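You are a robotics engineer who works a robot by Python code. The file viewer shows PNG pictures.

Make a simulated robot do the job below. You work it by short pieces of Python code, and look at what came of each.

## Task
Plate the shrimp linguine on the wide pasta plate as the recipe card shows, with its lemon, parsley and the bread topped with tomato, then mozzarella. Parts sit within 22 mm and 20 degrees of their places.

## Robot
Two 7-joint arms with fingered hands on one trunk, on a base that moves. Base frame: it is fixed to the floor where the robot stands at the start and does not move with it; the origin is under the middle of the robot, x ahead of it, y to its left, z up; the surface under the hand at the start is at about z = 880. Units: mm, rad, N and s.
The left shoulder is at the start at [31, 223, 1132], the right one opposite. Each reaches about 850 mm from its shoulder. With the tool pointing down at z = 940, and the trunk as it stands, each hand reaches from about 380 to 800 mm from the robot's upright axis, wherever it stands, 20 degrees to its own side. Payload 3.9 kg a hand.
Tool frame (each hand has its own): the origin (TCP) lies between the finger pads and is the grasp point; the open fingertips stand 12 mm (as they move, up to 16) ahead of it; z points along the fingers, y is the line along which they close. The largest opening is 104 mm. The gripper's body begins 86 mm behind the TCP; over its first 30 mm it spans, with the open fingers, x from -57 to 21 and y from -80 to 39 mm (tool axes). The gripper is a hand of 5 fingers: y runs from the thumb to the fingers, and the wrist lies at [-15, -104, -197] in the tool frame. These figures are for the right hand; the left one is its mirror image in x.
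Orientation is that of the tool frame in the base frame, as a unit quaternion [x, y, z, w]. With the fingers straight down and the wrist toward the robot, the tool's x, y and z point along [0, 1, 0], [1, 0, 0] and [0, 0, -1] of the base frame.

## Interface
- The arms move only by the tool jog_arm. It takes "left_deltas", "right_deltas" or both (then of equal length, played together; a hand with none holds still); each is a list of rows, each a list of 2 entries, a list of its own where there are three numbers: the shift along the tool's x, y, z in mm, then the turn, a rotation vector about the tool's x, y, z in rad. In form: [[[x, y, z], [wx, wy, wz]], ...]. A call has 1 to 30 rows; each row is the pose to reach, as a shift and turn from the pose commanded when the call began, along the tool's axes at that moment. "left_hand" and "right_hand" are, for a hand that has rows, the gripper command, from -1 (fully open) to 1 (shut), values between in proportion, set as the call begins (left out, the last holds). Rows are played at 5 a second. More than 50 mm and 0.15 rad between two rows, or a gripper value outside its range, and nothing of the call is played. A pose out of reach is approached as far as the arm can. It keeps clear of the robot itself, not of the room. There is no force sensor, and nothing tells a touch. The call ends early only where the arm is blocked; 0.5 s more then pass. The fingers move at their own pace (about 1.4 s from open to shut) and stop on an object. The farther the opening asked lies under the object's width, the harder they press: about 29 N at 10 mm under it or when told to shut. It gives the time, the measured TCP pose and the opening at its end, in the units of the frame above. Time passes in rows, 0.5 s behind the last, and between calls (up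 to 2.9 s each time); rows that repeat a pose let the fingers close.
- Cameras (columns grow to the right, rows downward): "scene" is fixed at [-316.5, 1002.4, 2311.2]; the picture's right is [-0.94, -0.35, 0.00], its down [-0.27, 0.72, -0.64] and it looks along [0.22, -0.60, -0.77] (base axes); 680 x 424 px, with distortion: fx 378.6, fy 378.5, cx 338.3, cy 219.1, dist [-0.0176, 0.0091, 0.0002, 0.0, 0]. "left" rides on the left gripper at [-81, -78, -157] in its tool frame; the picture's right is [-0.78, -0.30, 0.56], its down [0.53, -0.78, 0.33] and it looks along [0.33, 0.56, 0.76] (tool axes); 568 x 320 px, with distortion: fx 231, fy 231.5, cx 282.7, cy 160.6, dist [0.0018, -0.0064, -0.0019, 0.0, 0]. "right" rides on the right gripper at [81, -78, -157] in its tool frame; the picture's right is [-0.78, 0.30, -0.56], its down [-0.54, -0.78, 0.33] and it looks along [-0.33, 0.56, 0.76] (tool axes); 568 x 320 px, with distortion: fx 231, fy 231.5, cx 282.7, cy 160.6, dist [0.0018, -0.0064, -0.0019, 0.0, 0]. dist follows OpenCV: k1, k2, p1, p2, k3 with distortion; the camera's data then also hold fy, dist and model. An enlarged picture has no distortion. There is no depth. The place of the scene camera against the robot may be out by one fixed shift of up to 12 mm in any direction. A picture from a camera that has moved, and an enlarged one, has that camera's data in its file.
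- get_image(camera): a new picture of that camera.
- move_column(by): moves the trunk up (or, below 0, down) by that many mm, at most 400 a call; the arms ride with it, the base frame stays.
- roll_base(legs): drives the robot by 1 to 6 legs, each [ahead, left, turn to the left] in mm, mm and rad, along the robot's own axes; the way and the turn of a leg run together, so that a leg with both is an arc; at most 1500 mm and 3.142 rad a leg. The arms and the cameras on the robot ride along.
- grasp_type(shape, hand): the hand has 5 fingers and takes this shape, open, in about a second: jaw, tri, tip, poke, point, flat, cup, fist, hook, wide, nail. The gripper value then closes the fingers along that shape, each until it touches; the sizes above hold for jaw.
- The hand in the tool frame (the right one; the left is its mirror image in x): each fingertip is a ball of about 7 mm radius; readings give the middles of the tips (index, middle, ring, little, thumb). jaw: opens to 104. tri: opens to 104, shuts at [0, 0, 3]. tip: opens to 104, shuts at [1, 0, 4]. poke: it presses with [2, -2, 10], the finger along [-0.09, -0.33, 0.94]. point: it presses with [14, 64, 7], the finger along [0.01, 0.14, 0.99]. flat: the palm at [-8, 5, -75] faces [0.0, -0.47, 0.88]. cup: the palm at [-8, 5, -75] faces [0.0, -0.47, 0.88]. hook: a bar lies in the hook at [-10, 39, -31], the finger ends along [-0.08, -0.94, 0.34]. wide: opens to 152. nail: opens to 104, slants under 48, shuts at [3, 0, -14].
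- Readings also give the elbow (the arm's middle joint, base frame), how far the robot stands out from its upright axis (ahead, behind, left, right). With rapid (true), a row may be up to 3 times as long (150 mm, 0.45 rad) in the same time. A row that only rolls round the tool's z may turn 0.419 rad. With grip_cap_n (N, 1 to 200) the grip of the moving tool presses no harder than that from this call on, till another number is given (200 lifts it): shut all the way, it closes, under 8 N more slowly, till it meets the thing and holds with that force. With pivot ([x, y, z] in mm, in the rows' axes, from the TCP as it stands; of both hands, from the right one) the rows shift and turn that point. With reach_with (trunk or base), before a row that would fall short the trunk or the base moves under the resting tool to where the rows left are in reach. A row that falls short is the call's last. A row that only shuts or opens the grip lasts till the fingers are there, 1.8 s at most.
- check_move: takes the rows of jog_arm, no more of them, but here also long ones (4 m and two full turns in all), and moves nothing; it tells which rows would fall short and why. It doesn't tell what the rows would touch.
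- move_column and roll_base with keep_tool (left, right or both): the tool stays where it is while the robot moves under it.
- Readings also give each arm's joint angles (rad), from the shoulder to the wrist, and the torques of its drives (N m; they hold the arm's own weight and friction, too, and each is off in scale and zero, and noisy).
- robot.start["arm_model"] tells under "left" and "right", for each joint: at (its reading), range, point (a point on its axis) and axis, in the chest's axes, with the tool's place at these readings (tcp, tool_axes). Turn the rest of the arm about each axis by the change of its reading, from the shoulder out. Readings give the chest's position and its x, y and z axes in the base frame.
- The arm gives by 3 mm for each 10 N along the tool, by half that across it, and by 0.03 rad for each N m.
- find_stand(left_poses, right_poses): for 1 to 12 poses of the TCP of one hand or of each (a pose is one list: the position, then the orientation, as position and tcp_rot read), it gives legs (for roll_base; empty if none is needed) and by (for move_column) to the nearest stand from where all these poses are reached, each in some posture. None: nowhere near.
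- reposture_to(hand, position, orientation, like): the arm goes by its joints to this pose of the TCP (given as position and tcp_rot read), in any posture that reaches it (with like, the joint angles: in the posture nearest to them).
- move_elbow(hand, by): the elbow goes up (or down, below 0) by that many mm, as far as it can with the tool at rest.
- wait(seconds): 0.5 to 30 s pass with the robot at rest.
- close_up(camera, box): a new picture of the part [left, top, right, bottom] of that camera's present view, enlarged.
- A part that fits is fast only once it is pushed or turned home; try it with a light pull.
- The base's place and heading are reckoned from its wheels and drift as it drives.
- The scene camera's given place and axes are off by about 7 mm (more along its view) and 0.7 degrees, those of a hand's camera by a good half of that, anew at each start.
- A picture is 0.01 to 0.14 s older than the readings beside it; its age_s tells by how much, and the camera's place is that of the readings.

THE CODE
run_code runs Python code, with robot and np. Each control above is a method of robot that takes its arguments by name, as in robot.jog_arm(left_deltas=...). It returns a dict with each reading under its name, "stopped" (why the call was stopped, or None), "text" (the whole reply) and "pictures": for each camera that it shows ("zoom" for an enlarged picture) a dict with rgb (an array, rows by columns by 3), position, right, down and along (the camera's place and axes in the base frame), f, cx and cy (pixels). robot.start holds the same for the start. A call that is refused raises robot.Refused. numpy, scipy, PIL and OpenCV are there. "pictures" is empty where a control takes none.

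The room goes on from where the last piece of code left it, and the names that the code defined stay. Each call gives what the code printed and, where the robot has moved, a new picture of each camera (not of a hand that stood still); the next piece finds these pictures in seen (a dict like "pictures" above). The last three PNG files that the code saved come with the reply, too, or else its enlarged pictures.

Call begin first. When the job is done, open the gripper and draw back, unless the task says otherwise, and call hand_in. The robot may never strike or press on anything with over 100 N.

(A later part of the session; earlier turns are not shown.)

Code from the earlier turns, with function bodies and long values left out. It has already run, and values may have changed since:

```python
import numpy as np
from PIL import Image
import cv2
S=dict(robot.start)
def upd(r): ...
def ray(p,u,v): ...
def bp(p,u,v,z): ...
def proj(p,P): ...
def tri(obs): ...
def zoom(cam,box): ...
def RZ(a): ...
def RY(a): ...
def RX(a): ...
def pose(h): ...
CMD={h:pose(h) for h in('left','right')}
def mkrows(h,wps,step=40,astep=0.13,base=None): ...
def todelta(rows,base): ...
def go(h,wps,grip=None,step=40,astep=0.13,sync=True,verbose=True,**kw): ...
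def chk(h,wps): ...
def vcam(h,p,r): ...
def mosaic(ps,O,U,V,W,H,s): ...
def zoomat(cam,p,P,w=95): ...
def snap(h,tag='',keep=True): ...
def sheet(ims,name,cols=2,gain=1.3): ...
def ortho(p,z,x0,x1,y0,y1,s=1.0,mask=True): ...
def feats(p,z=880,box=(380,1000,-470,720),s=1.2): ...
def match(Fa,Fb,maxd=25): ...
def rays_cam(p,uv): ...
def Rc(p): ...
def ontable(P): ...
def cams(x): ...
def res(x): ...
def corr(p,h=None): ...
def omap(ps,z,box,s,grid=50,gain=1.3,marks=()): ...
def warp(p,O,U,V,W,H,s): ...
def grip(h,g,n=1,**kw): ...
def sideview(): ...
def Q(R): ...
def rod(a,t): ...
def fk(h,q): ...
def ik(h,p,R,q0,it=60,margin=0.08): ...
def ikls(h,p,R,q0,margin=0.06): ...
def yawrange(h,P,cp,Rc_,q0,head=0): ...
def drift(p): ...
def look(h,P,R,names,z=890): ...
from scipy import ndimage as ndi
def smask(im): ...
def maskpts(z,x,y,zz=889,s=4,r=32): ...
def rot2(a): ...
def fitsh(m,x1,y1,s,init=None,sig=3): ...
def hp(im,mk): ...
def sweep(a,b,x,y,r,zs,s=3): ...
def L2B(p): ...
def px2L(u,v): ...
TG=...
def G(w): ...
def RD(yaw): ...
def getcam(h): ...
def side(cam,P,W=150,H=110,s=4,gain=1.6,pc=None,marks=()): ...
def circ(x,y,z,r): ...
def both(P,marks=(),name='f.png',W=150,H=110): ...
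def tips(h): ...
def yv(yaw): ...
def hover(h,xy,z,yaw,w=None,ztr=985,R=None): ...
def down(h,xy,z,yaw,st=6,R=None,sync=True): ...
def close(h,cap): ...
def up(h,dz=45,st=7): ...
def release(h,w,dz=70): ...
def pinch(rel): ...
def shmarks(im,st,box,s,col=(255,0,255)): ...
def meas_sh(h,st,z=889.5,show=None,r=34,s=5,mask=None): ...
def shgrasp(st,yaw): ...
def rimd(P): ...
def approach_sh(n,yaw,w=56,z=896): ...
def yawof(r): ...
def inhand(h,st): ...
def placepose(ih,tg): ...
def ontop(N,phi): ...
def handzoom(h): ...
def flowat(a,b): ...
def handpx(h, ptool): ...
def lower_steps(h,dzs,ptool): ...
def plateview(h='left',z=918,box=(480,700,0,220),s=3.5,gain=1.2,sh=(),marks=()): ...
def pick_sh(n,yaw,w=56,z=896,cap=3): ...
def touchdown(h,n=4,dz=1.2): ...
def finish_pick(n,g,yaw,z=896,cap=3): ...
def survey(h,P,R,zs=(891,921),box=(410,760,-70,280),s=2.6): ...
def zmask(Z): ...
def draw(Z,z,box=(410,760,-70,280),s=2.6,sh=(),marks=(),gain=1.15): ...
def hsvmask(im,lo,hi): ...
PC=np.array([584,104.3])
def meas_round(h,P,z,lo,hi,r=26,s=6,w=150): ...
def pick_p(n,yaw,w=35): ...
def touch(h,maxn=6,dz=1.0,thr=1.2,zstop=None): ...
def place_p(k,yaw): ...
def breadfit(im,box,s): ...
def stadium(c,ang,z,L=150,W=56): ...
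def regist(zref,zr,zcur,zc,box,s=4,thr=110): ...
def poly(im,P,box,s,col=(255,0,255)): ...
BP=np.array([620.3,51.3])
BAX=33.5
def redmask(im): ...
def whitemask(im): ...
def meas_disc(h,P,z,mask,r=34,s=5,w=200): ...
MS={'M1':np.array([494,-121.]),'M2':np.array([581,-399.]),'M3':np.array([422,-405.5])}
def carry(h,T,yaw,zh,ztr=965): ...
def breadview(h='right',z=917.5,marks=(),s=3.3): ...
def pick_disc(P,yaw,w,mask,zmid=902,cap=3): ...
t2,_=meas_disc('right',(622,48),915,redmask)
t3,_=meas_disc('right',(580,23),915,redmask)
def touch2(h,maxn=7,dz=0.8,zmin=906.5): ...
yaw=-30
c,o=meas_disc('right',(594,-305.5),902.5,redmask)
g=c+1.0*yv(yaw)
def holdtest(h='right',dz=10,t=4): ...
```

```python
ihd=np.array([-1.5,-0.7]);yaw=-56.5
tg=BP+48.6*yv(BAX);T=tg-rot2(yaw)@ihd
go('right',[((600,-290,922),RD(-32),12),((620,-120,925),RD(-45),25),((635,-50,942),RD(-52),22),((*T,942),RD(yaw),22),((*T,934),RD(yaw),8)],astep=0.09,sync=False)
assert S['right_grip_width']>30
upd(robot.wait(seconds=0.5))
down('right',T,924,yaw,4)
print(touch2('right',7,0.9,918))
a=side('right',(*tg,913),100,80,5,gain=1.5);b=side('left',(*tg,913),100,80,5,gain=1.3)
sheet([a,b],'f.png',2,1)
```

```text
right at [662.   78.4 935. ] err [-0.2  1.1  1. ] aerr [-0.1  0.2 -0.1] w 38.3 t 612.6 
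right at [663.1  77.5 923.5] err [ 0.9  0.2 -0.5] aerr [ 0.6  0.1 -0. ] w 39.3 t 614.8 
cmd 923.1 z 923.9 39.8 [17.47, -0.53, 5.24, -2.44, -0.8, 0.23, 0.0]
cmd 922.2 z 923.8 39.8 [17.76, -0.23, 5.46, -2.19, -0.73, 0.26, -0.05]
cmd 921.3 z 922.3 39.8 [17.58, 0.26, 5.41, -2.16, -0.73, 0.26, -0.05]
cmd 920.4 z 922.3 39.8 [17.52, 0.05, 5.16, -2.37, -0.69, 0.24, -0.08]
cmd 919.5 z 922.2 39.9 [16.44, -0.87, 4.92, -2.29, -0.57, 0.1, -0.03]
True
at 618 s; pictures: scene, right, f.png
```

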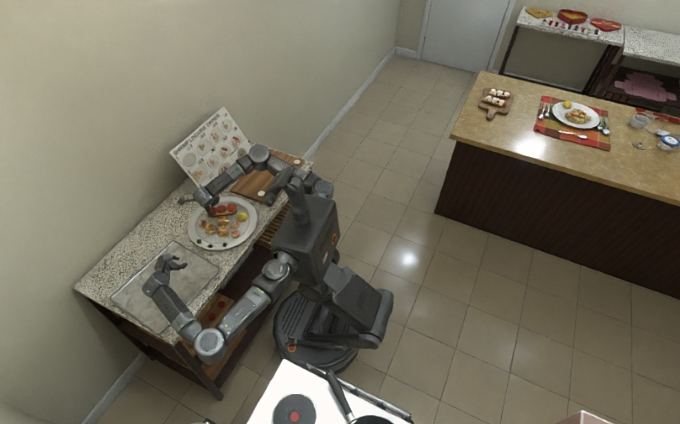

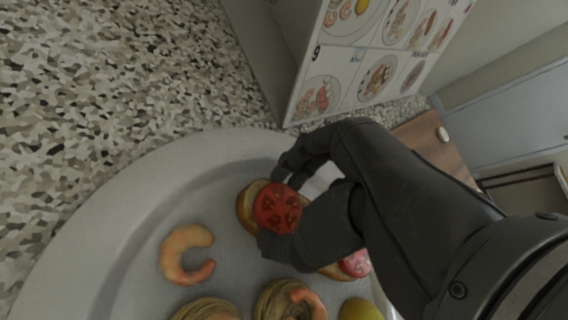

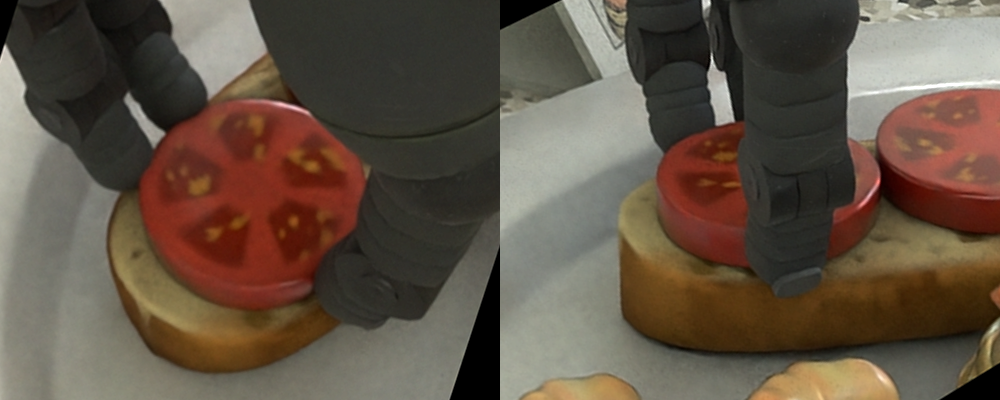

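```python
p,r=CMD['right'];go('right',[(p+[0,0,1.0],r)],sync=False,verbose=False)
release('right',54,50)
p=look('right',(660,-50,1030),RD(-15),[]);print(p['position'])
TM={}
for k,t in dict(t1=tg,t2=t2,t3=t3).items(): TM[k],_=meas_disc('right',t,915,redmask,r=25)
pr=getcam('right');zc=corr(zoomat('right',pr,(*BP,909),330),'right')
box=(530,700,-30,130);im=omap([zc],915,box,3,grid=0,gain=1.5,marks=[(*TM[k],22.5) for k in TM]);poly(im,stadium(BP,BAX,0,150,54),box,3)
yaw=-30
hover('right',MS['M1'],940,yaw,48,ztr=980)
c,o=meas_disc('right',MS['M1'],902,whitemask,r=28)
g=c+1.0*yv(yaw)
down('right',g,910.5,yaw,6)
print(touch2('right',8,0.8,904))
sheet([im,o,side('right',(*c,902),80,70,6,gain=1.5),side('left',(*c,902),80,70,7,gain=1.4)],'f.png',2,1)
```

```text
open 53.9 [[7.6, 33.1, 3.8], [-9.3, 33.7, 3.6], [0.4, -34.7, 2.9]]
right at [662.2  76.6 972.2] err [-0.  -0.7  1.7] aerr [0.2 0.2 0.1] w 54.0 t 621.0 
right at [ 661.4  -49.5 1029.8] err [ 1.4  0.5 -0.2] aerr [ 0.  -0.4 -0.1] w 54.0 t 622.8 
[ 606.5   48.8 1188.8]
disc [659.2  77.1] 23.6
disc [624.7  50.3] 23.5
disc [587.1  19.3] 16.7
disc [ 495.1 -122.2] 18.3
right at [ 498.2 -122.   910.5] err [2.2 0.7 0. ] aerr [ 0.1 -0.2  0. ] w 48.5 t 628.3 
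cmd 909.7 z 910.0 48.5 [9.18, -3.56, 5.1, -0.89, -0.91, -0.03, -0.01]
cmd 908.9 z 907.9 48.5 [9.28, -3.34, 5.11, -0.93, -0.92, -0.02, 0.0]
cmd 908.1 z 907.8 48.5 [9.62, -3.62, 5.26, -1.19, -0.83, 0.04, -0.06]
cmd 907.3 z 908.2 48.7 [8.76, -3.52, 4.8, -0.69, -0.67, 0.14, -0.03]
cmd 906.5 z 908.5 48.3 [8.29, -3.36, 3.93, -0.88, -0.48, 0.01, -0.09]
True
at 632 s; pictures: scene, right, f.png
```

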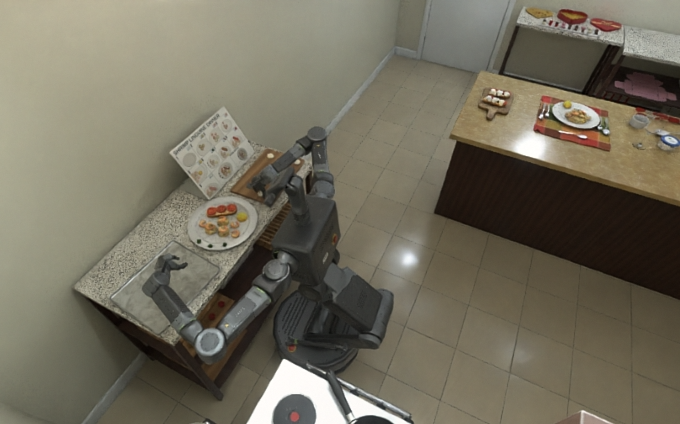

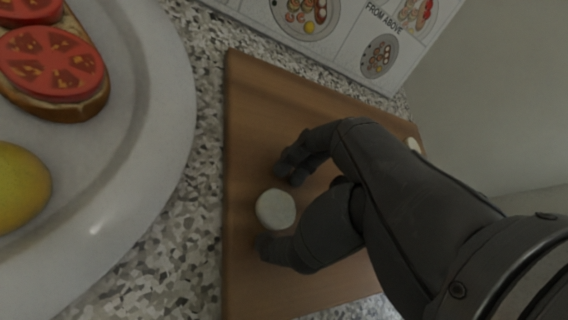

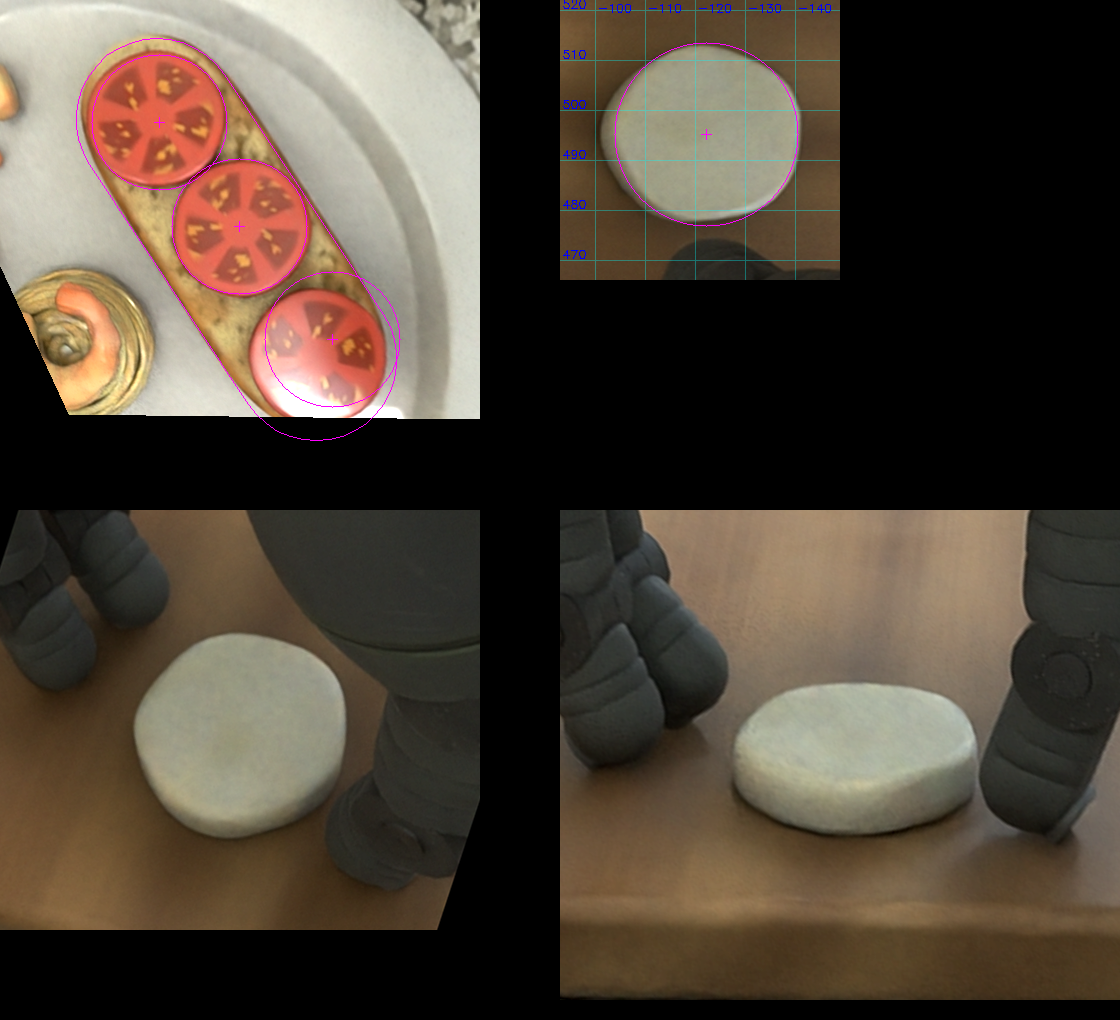

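```python
TM={'t1':np.array([659.5,77.5]),'t2':np.array([622.8,49.7]),'t3':np.array([580,24.])}
p,r=CMD['right'];go('right',[(p+[0,0,0.5],r)],sync=False,verbose=False)
close('right',3)
sheet(holdtest(),'f.png',3,1)
```

```text
closed 27.9 [[8.7, 18.2, 3.5], [-8.9, 19.9, 4.9], [0.4, -25.6, 2.8]]
right at [ 498.3 -122.7  916.8] err [ 2.3  0.  -0.2] aerr [ 0.2 -0.1  0. ] w 27.2 t 635.2 
creep px [[0.0, -0.0], [0.0, -0.0], [-0.0, -0.0]] 27.2 27.2 [[8.7, 18.2, 3.5], [-8.9, 19.9, 4.9], [1.2, -25.7, 3.7]]
at 639 s; pictures: scene, right, f.png
```

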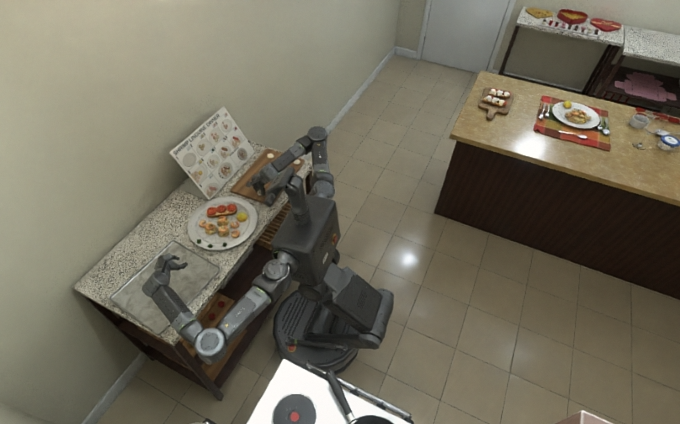

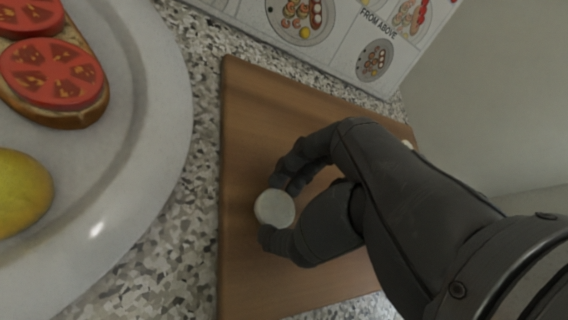

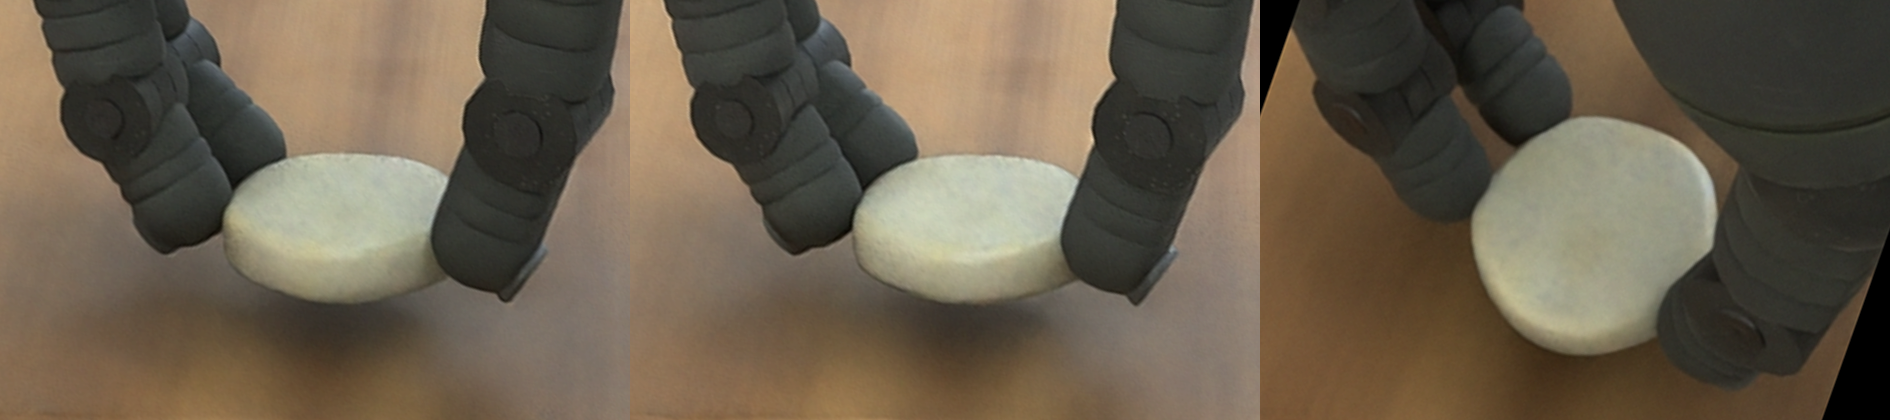

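```python
def place_m(k,yaw,ihd):
    tg=TM[k];T=tg-rot2(yaw)@ihd
    p,r=pose('right');wps=[]
    if p[1]<-150: wps=[((p[0],p[1]+15,923),r,10),((560,-130,926),RD(-42),25)]
    wps+=[((585,-60,952),RD(-48),20),((*T,952),RD(yaw),22),((*T,943),RD(yaw),8)]
    go('right',wps,astep=0.09,sync=False)
    assert S['right_grip_width']>20
    upd(robot.wait(seconds=0.5))
    down('right',T,933.5,yaw,4)
    print(touch2('right',7,0.9,927))
    return [side('right',(*tg,922),90,70,5,gain=1.5),side('left',(*tg,922),90,70,5,gain=1.3)]
ims=place_m('t1',-56.5,np.array([-2.5,0]))
sheet(ims,'f.png',2,1)
```

```text
right at [663.   75.9 944.1] err [2.1 0.5 1.1] aerr [ 0.5  0.  -0. ] w 27.2 t 643.5 
right at [659.8  74.2 933.8] err [-1.1 -1.2  0.3] aerr [-0.2 -0.2 -0. ] w 27.2 t 645.0 
cmd 932.6 z 931.9 27.2 [17.54, 0.38, 5.32, -2.59, -0.78, 0.23, -0.04]
cmd 931.7 z 930.3 27.2 [17.44, -0.62, 5.15, -2.61, -0.78, 0.26, -0.02]
cmd 930.8 z 930.1 27.2 [17.98, 0.38, 5.2, -2.15, -0.78, 0.25, -0.02]
cmd 929.9 z 929.9 27.2 [17.28, -0.56, 5.21, -2.64, -0.73, 0.22, -0.03]
cmd 929.0 z 929.6 27.5 [16.52, 0.24, 4.86, -2.56, -0.64, 0.13, -0.09]
cmd 928.1 z 929.5 27.5 [16.49, 0.44, 4.82, -2.34, -0.62, 0.2, -0.05]
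cmd 927.2 z 930.5 27.6 [15.39, 0.05, 4.17, -2.45, -0.53, 0.07, -0.11]
True
at 649 s; pictures: scene, right, f.png
```

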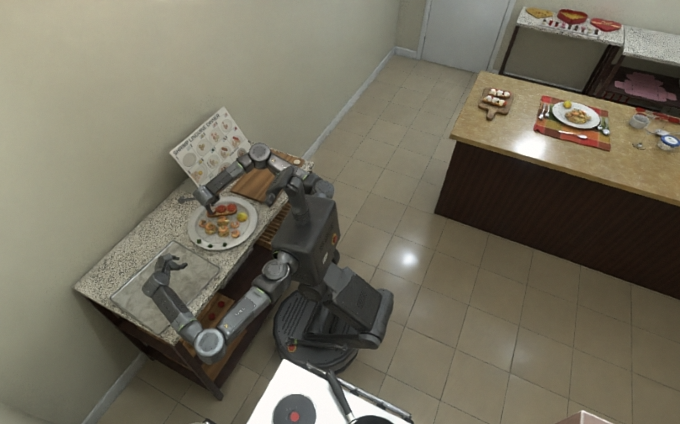

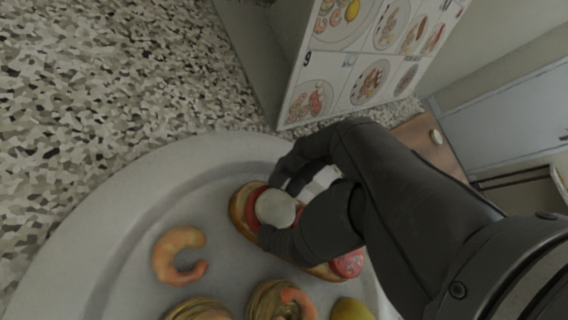

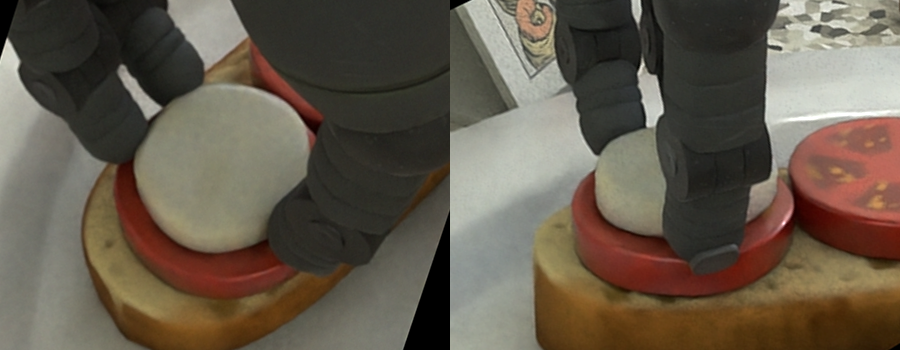

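```python
p,r=CMD['right'];go('right',[(p+[0,0,2.2],r)],sync=False,verbose=False)
release('right',47,48)
v1=side('left',(*BP,918),160,90,4,gain=1.3)
def pick_m(n,yaw):
    P=MS[n]
    hover('right',P,940,yaw,48,ztr=980)
    c,o=meas_disc('right',P,902,whitemask,r=28)
    g=c+0.0*yv(yaw)
    down('right',g,910.5,yaw,6)
    ok=touch2('right',9,0.8,903.5);print(ok)
    a=side('right',(*c,902),80,60,6,gain=1.5)
    if not ok: return [o,a]
    p,r=CMD['right'];go('right',[(p+[0,0,0.5],r)],sync=False,verbose=False)
    close('right',3)
    return [o,a]+holdtest()[1:]
r=chk('right',[((581,-399,980),RD(-35)),((581,-399,908),RD(-35))])
if 'every row is in reach' in r['text']:
    ims=pick_m('M2',-35)
    sheet([v1]+ims,'f.png',3,1)
```

```text
open 46.2 [[8.9, 31.5, 4.4], [-10.1, 30.3, 4.0], [-0.3, -32.3, 3.7]]
right at [660.8  74.  978.3] err [-0.1 -1.4  0.9] aerr [-0.2 -0.2 -0. ] w 46.2 t 652.0 
every row is in reach
right fingertips at the last pose, as now bent (base frame): [[611.0, -408.0, 904.0], [600.0, -423.0, 904.0], [561.0, -414.0, 962.0], [553.0, -424.0, 969.0], [555.0, -380.0, 903.0]]
disc [ 581.3 -398.3] 18.5
right at [ 581.2 -397.1  910.4] err [-0.1  1.2 -0.1] aerr [ 0.3 -0.4  0.2] w 46.5 t 658.3 
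cmd 909.7 z 909.0 46.5 [8.65, -5.59, 6.96, -0.45, -0.7, -0.65, -0.01]
cmd 908.9 z 908.9 46.5 [9.06, -5.87, 7.11, -0.72, -0.62, -0.54, -0.06]
cmd 908.1 z 908.1 47.6 [8.39, -6.17, 6.77, -0.44, -0.67, -0.59, 0.0]
cmd 907.3 z 907.8 48.2 [8.11, -5.85, 6.41, -0.76, -0.48, -0.44, -0.05]
cmd 906.5 z 907.3 48.2 [7.92, -5.15, 6.09, -0.71, -0.38, -0.29, -0.11]
cmd 905.7 z 907.6 46.9 [7.35, -5.73, 5.09, -0.96, -0.35, -0.12, -0.17]
True
closed 26.3 [[9.4, 16.4, 5.3], [-10.1, 19.3, 3.8], [-0.1, -26.7, 2.9]]
right at [ 580.7 -397.7  914.7] err [-0.6  0.6 -1.5] aerr [-0.  -0.4  0.2] w 26.3 t 665.9 
creep px [[-0.0, -0.0], [0.0, 0.0], [0.0, -0.0]] 26.3 26.3 [[9.4, 16.4, 5.3], [-10.1, 19.3, 3.8], [-0.1, -26.7, 2.9]]
at 670 s; pictures: scene, right, f.png
```

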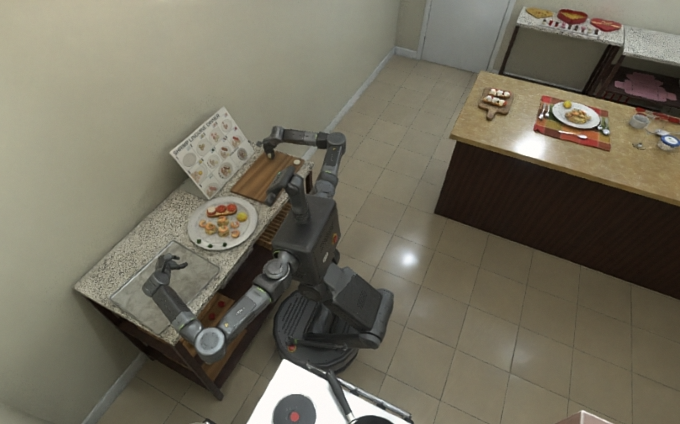

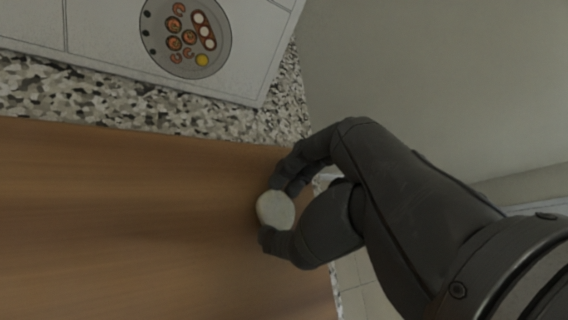

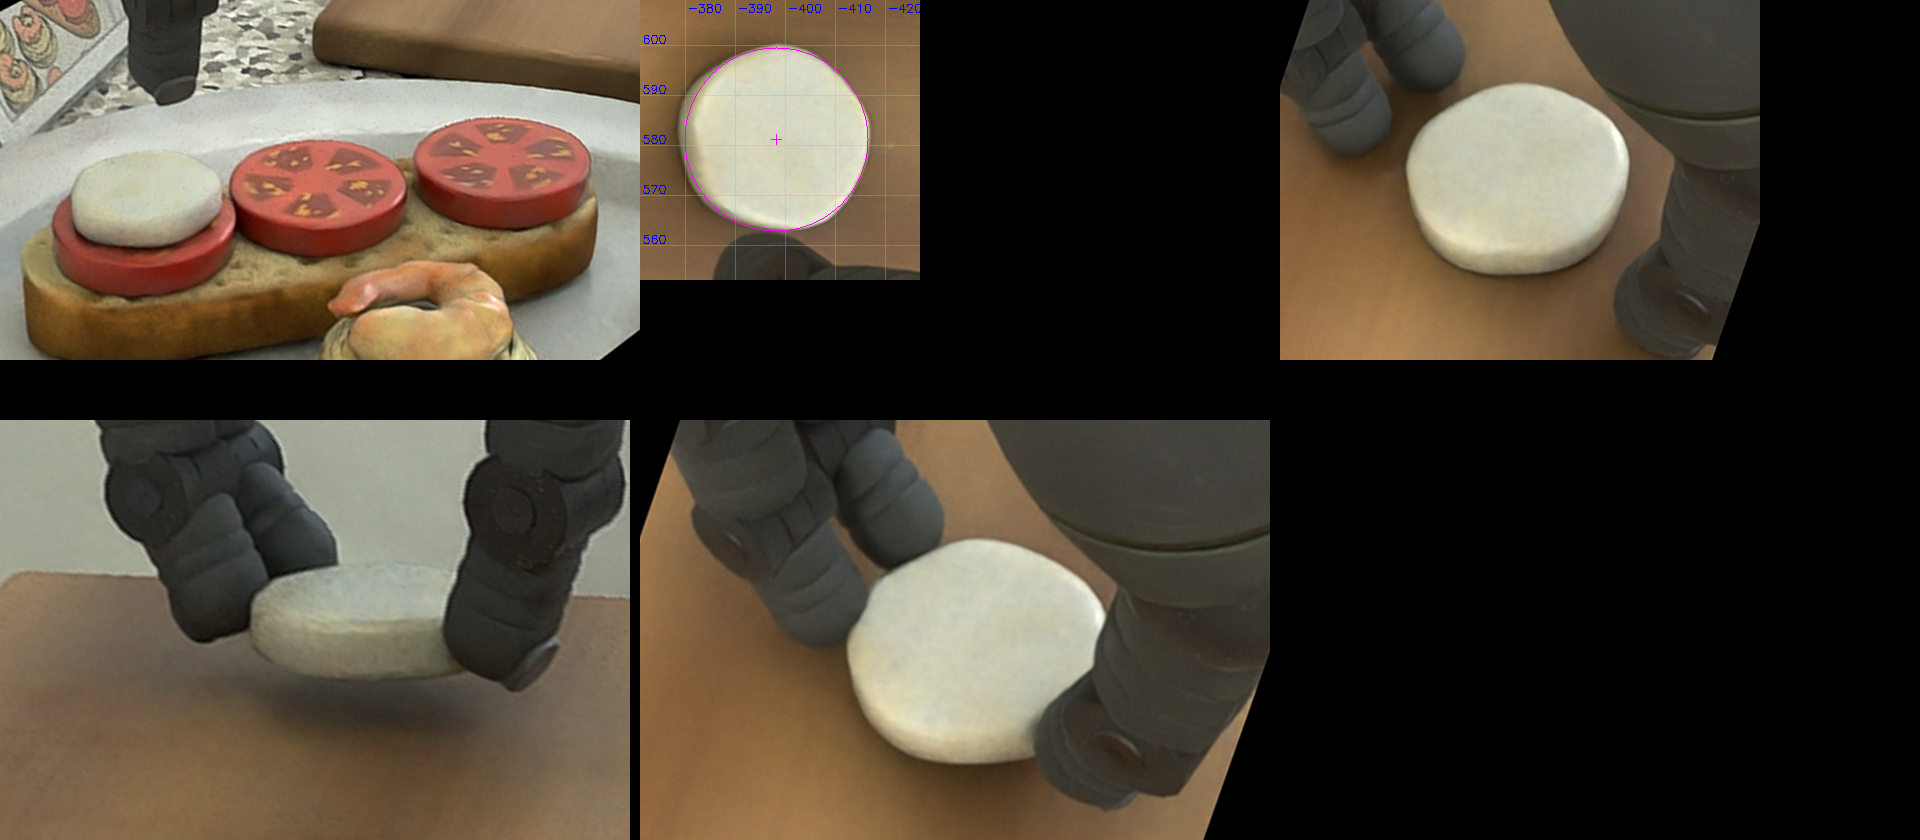

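```python
ims=place_m('t2',-55,np.array([-3.0,-0.7]))
sheet(ims,'f.png',2,1)
```

```text
right at [623.3  49.5 942.4] err [-1.8  1.9 -0.6] aerr [-0.  -0.6  0. ] w 26.3 t 676.1 
right at [622.6  47.6 934.4] err [-2.5 -0.   0.9] aerr [0.  0.4 0.2] w 26.3 t 677.8 
cmd 932.6 z 932.7 26.3 [16.8, -0.92, 5.43, -2.4, -0.62, 0.23, -0.02]
cmd 931.7 z 932.4 26.3 [16.4, -0.31, 5.63, -2.09, -0.77, 0.26, 0.0]
cmd 930.8 z 930.5 26.1 [16.71, -0.07, 5.45, -1.83, -0.61, 0.36, -0.02]
cmd 929.9 z 930.4 26.0 [15.38, -1.29, 5.27, -2.13, -0.49, 0.13, -0.04]
cmd 929.0 z 930.2 26.0 [14.32, -0.48, 4.56, -1.98, -0.35, -0.08, -0.11]
True
at 681 s; pictures: scene, right, f.png
```

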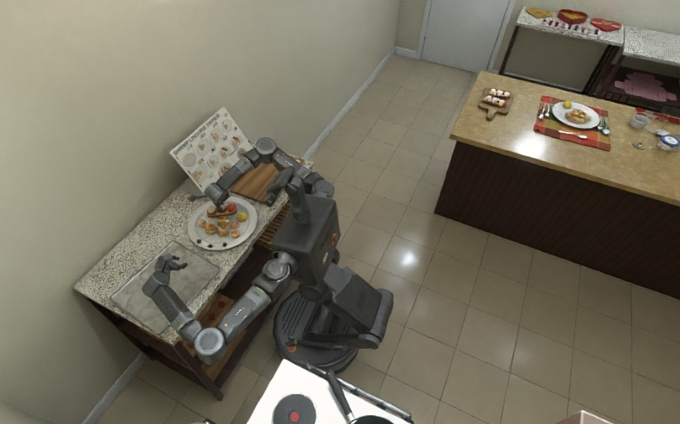

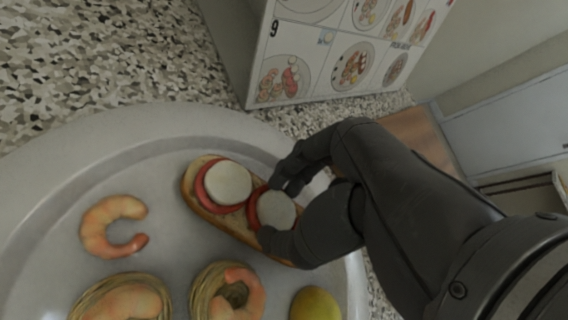

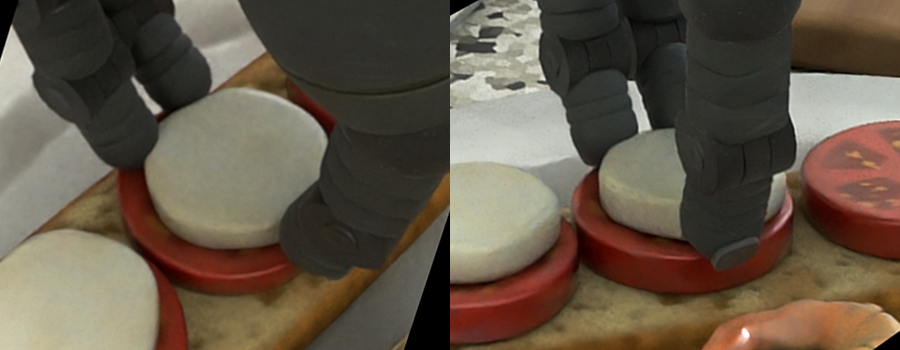

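```python
p,r=CMD['right'];go('right',[(p+[0,0,1.5],r)],sync=False,verbose=False)
release('right',46,48)
v1=side('left',(*BP,918),160,90,4,gain=1.3)
r=chk('right',[((422,-405,980),RD(-42)),((422,-405,906),RD(-42))])
if 'every row is in reach' in r['text']:
    ims=pick_m('M3',-42)
    sheet([v1]+ims,'f.png',3,1)
```

```text
open 46.9 [[9.1, 29.8, 4.1], [-8.4, 29.6, 4.0], [0.0, -29.8, 3.5]]
right at [626.6  47.8 978. ] err [ 1.5  0.2 -0.5] aerr [0.  0.3 0.2] w 47.1 t 685.3 
every row is in reach
right fingertips at the last pose, as now bent (base frame): [[448.0, -419.0, 903.0], [436.0, -432.0, 903.0], [398.0, -419.0, 963.0], [390.0, -427.0, 969.0], [397.0, -385.0, 904.0]]
disc [ 421.8 -406.8] 18.5
right at [ 420.7 -406.2  909.9] err [-1.1  0.6 -0.6] aerr [0.4 0.2 0.3] w 48.3 t 692.0 
cmd 909.7 z 910.1 48.3 [2.79, -9.08, 6.22, 0.63, -0.62, -0.59, -0.04]
cmd 908.9 z 909.4 48.3 [2.02, -8.99, 6.18, 0.5, -0.64, -0.63, -0.06]
cmd 908.1 z 906.9 48.5 [1.7, -9.66, 5.52, 0.95, -0.42, -0.49, -0.02]
cmd 907.3 z 906.9 48.5 [1.96, -8.54, 5.46, 0.44, -0.45, -0.37, -0.07]
cmd 906.5 z 906.6 48.5 [1.08, -8.03, 4.9, 0.48, -0.36, -0.22, -0.06]
cmd 905.7 z 906.4 48.4 [1.21, -8.71, 4.08, 0.48, 0.15, 0.03, -0.11]
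cmd 904.9 z 906.9 46.9 [-0.27, -8.66, 2.69, -0.01, 0.01, -0.09, -0.09]
True
closed 28.9 [[8.9, 20.6, 3.7], [-8.3, 20.1, 4.9], [0.4, -24.4, 3.2]]
right at [ 418.3 -406.9  915.1] err [-3.5 -0.1 -0.3] aerr [0.3 0.1 0.4] w 29.3 t 700.5 
creep px [[-0.0, 0.0], [0.0, -0.0], [0.0, 0.0]] 29.3 29.3 [[8.9, 20.6, 3.7], [-8.3, 20.1, 4.9], [0.4, -24.4, 3.2]]
at 705 s; pictures: scene, right, f.png
```

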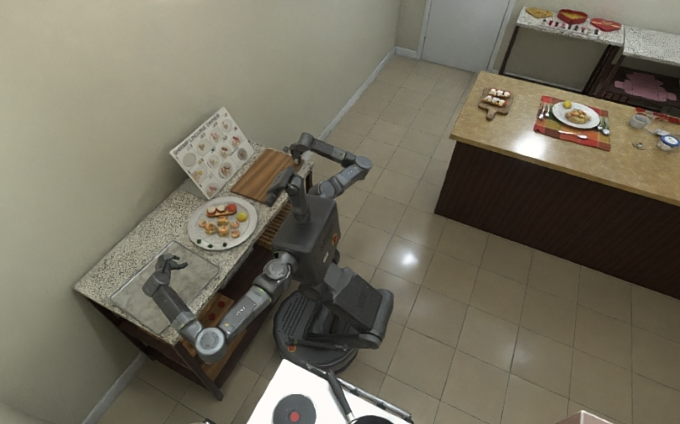

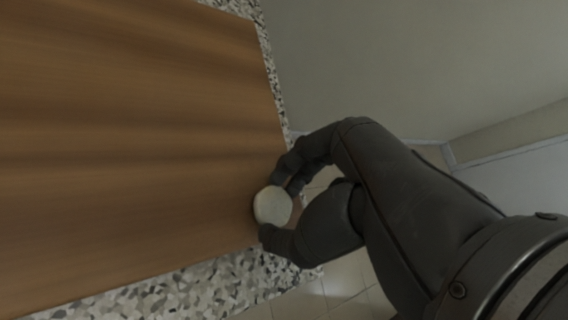

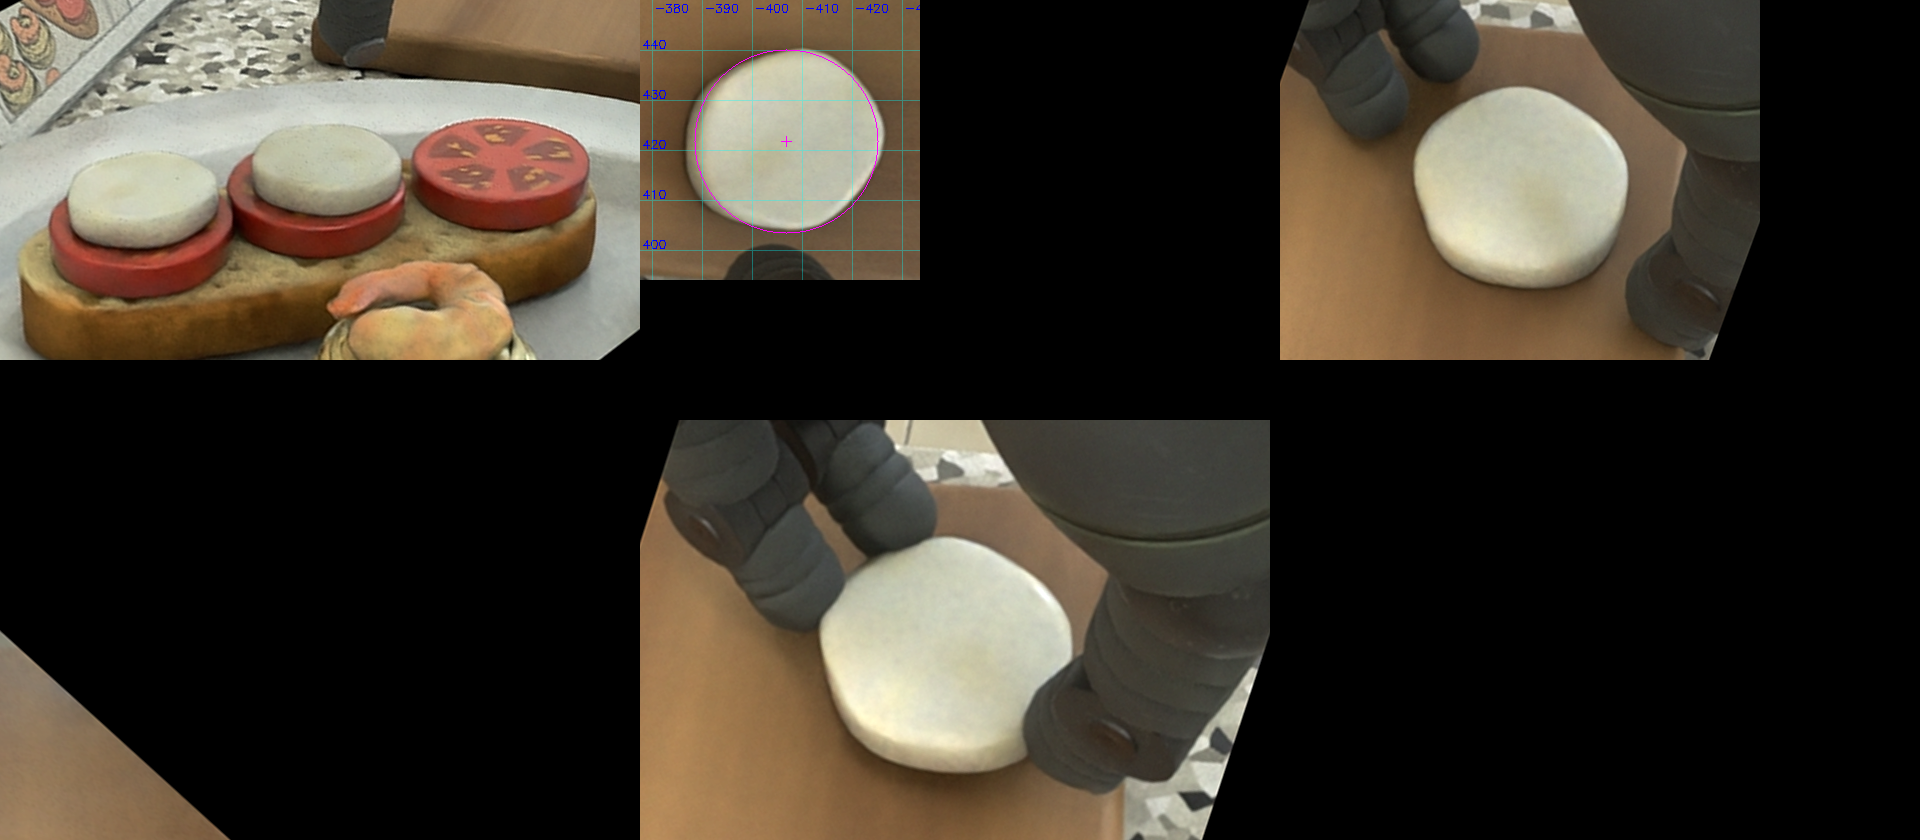

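```python
p,r=CMD['right'];go('right',[(p+[25,20,6],r,10)],sync=False,verbose=False)
ims=place_m('t3',-56.5,np.array([-1.0,1.0]))
sheet(ims,'f.png',2,1)
```

```text
right at [578.1  23.4 943.6] err [-1.6  0.8  0.6] aerr [-0.2  0.3  0.5] w 30.0 t 711.7 
right at [578.9  23.3 934. ] err [-0.8  0.7  0.5] aerr [ 0.4  0.1 -0.1] w 30.0 t 713.1 
cmd 932.6 z 934.1 30.0 [14.8, -0.5, 5.42, -2.54, -0.66, 0.37, -0.05]
cmd 931.7 z 932.4 30.0 [15.22, -1.4, 5.34, -2.52, -0.65, 0.4, -0.03]
cmd 930.8 z 929.8 30.0 [15.51, -1.32, 5.69, -2.21, -0.56, 0.48, -0.01]
cmd 929.9 z 930.0 30.3 [14.95, -0.65, 5.16, -2.67, -0.62, 0.34, -0.08]
cmd 929.0 z 929.6 30.6 [13.94, -0.59, 4.71, -2.48, -0.53, 0.17, -0.1]
cmd 928.1 z 929.5 30.7 [14.2, -0.58, 4.82, -2.32, -0.44, 0.24, -0.06]
cmd 927.2 z 929.5 30.7 [13.02, -0.56, 4.1, -2.33, -0.43, -0.08, -0.1]
True
at 717 s; pictures: scene, right, f.png
```

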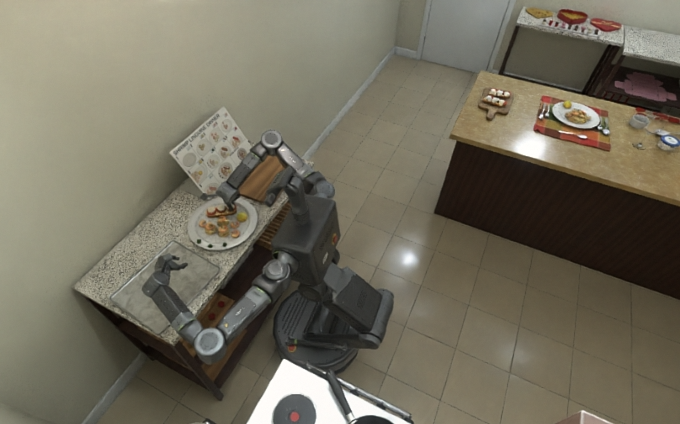

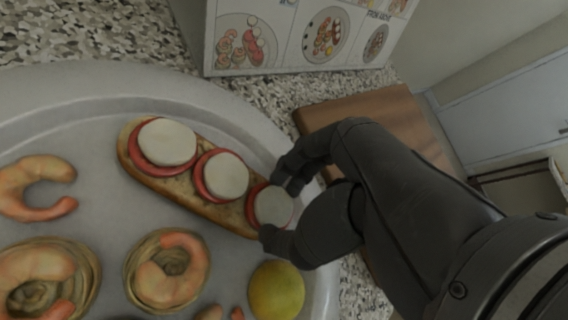

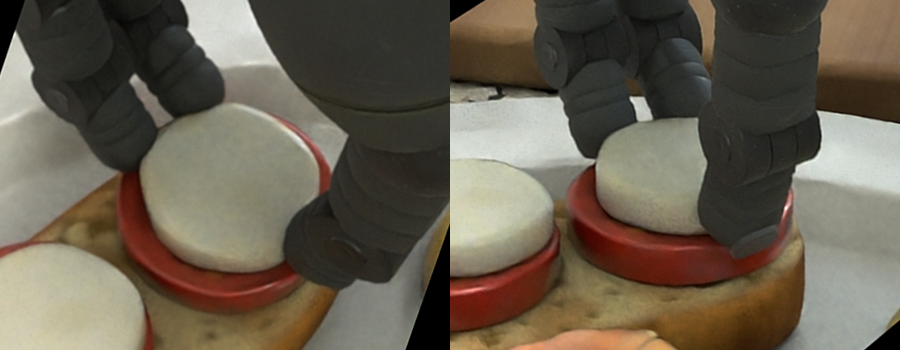

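```python
p,r=CMD['right'];go('right',[(p+[0,0,2.3],r)],sync=False,verbose=False)
release('right',48,60)
go('right',[((560,-60,1040),RD(-45)),((500,-280,1120),RD(-30))],verbose=False)
v1=side('left',(585,110,905),360,200,3,gain=1.3)
go('left',[((560,400,1070),RD(-5))],verbose=False)
Z=survey('left',(585,200,1150),RD(-10));print(Z[0]['position'])
box=(410,760,-70,280);s=2.6
lo=draw(Z,896,sh=[TG['sD'],TG['sE'],TG['sF']],marks=[(*TG[k],28) for k in('nA','nB','nC')]+[(*TG['lem'],26),(*PC,164)]+[(*TG[k],11) for k in('p1','p2','p3')]);poly(lo,stadium(TG['bread'],34.8,0),box,s)
hi=draw(Z,923,sh=[TG['sA'],TG['sB'],TG['sC']],marks=[(*TG[k],18) for k in('t1','t2','t3')])
sheet([lo,hi],'sv1.png',2,1);Image.fromarray(v1).save('sv2.png')
```

```text
open 48.8 [[7.7, 32.2, 4.0], [-8.2, 30.8, 3.3], [-0.8, -31.6, 3.1]]
right at [578.1  21.4 990.2] err [-1.6 -1.2  0.7] aerr [ 0.6  0.1 -0.1] w 48.8 t 720.7 
left at [ 584.2  199.6 1151.5] err [-0.8 -0.4  1.5] aerr [-0.1  0.1 -0.1] w 36.1 t 728.2 
[ 497.7  136.8 1305.3]
at 729 s; pictures: scene, right, left, sv1.png, sv2.png
```

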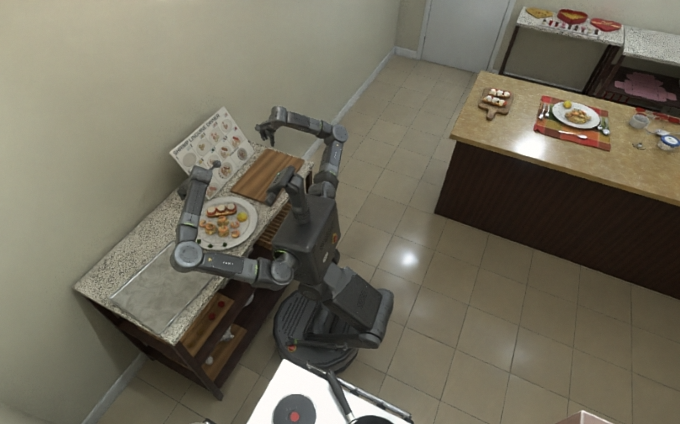

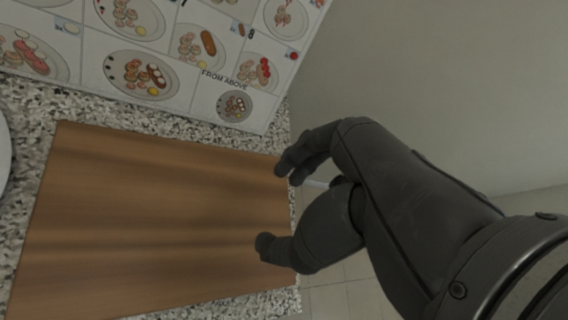

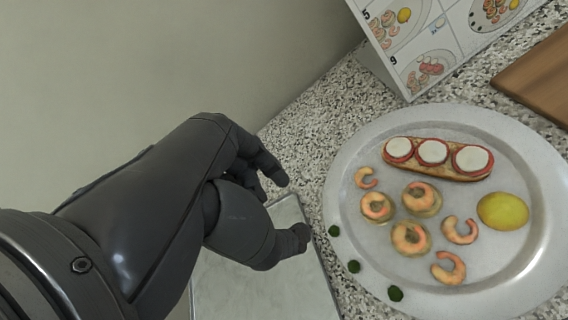

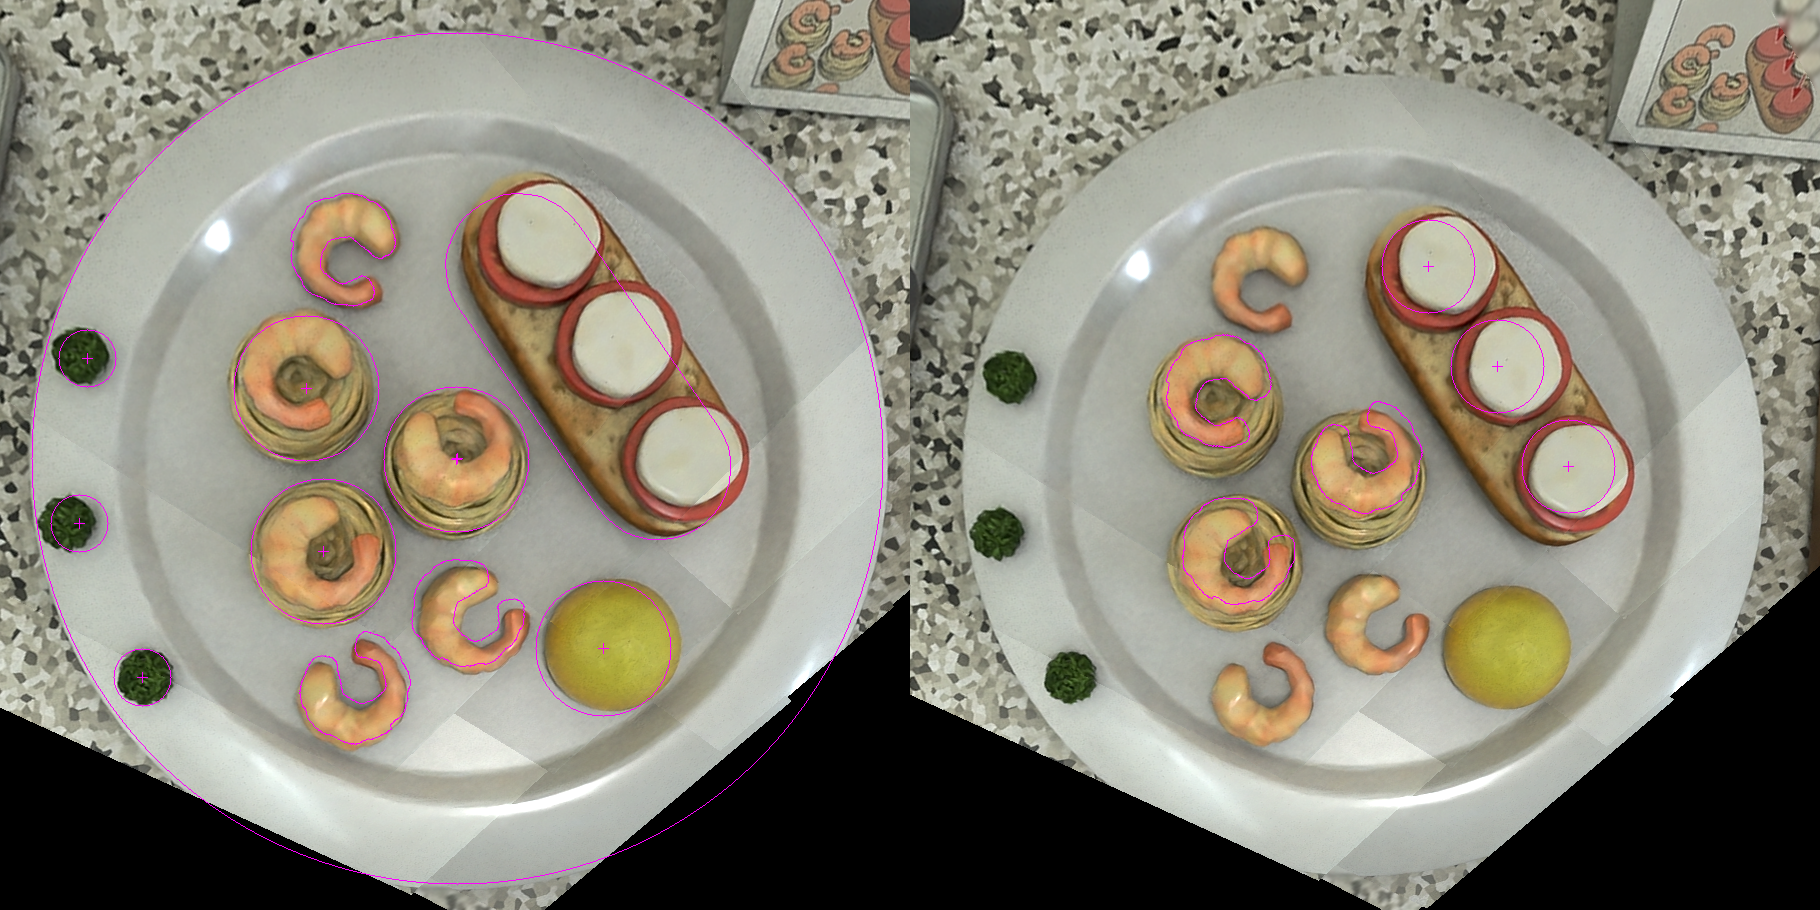

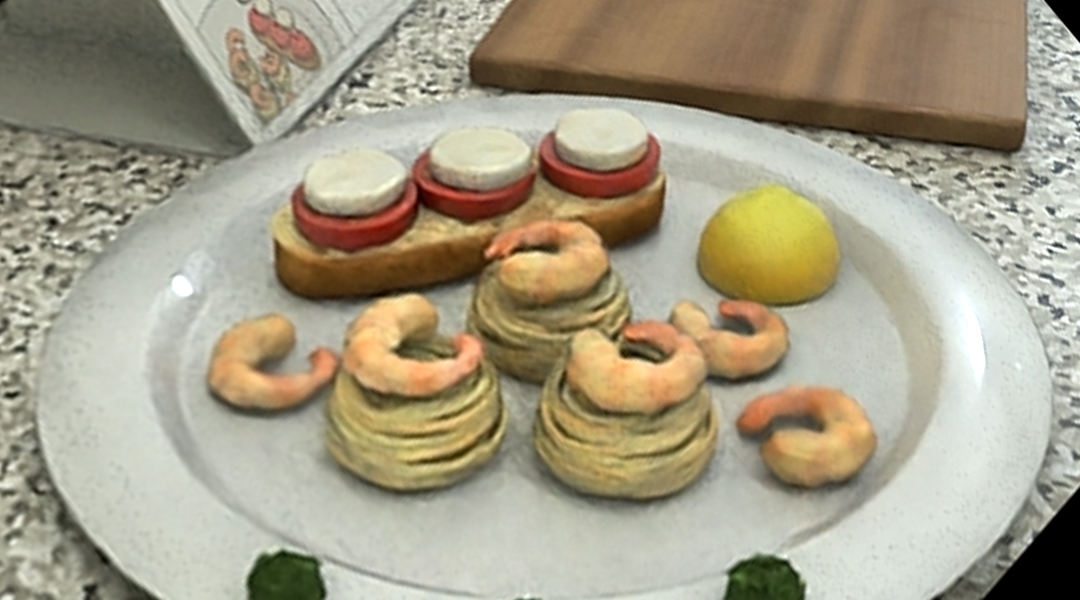

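```python
p=look('left',(650,200,1050),RD(-10),[]);print(p['position'])
zc=corr(zoomat('left',p,(580,140,920),260),'left')
box=(510,650,70,205);s=5
im0,mk=ortho(zc,921,*box,s)
f=im0.astype(float)
om_=ndi.gaussian_filter((f[...,0]-f[...,1])/(f[...,0]+5),2)>0.15
out=np.clip(im0*1.15,0,255).astype(np.uint8)
for k in('sA','sB','sC'):
    t=TG[k];yy,xx=np.mgrid[:om_.shape[0],:om_.shape[1]]
    m=om_&(np.hypot(xx-(box[3]-t[1])*s,yy-(box[1]-t[0])*s)<26*s)
    ft,sc_=fitsh(m,box[1],box[3],s,init=t[2]);print(k,ft,'target',t,'d',round(np.linalg.norm(ft[:2]-t[:2]),1),round(ft[2]-t[2],1),round(sc_,2))
    shmarks(out,ft,box,s,(0,0,255))
upd(robot.wait(seconds=15))
zc2=corr(zoomat('left',getcam('left'),(580,140,920),260),'left')
im1,_=ortho(zc2,921,*box,s)
sheet([out,np.clip(im1*1.15,0,255)],'f.png',2,1)
```

```text
left at [ 649.4  201.7 1048.6] err [-0.6  1.7 -1.4] aerr [ 0.1 -0.2 -0.1] w 36.1 t 730.0 
[ 562.6  137.7 1202.9]
sA [ 612.2  164.3 -124.4] target [ 609.6  160.9 -124.5] d 4.3 0.1 0.88
sB [584.6 108.7  18.8] target [584.5 104.4  16.1] d 4.3 2.8 0.89
sC [546.5 157.  -48.1] target [548.5 154.  -52.8] d 3.6 4.6 0.85
at 746 s; pictures: scene, left, f.png
```

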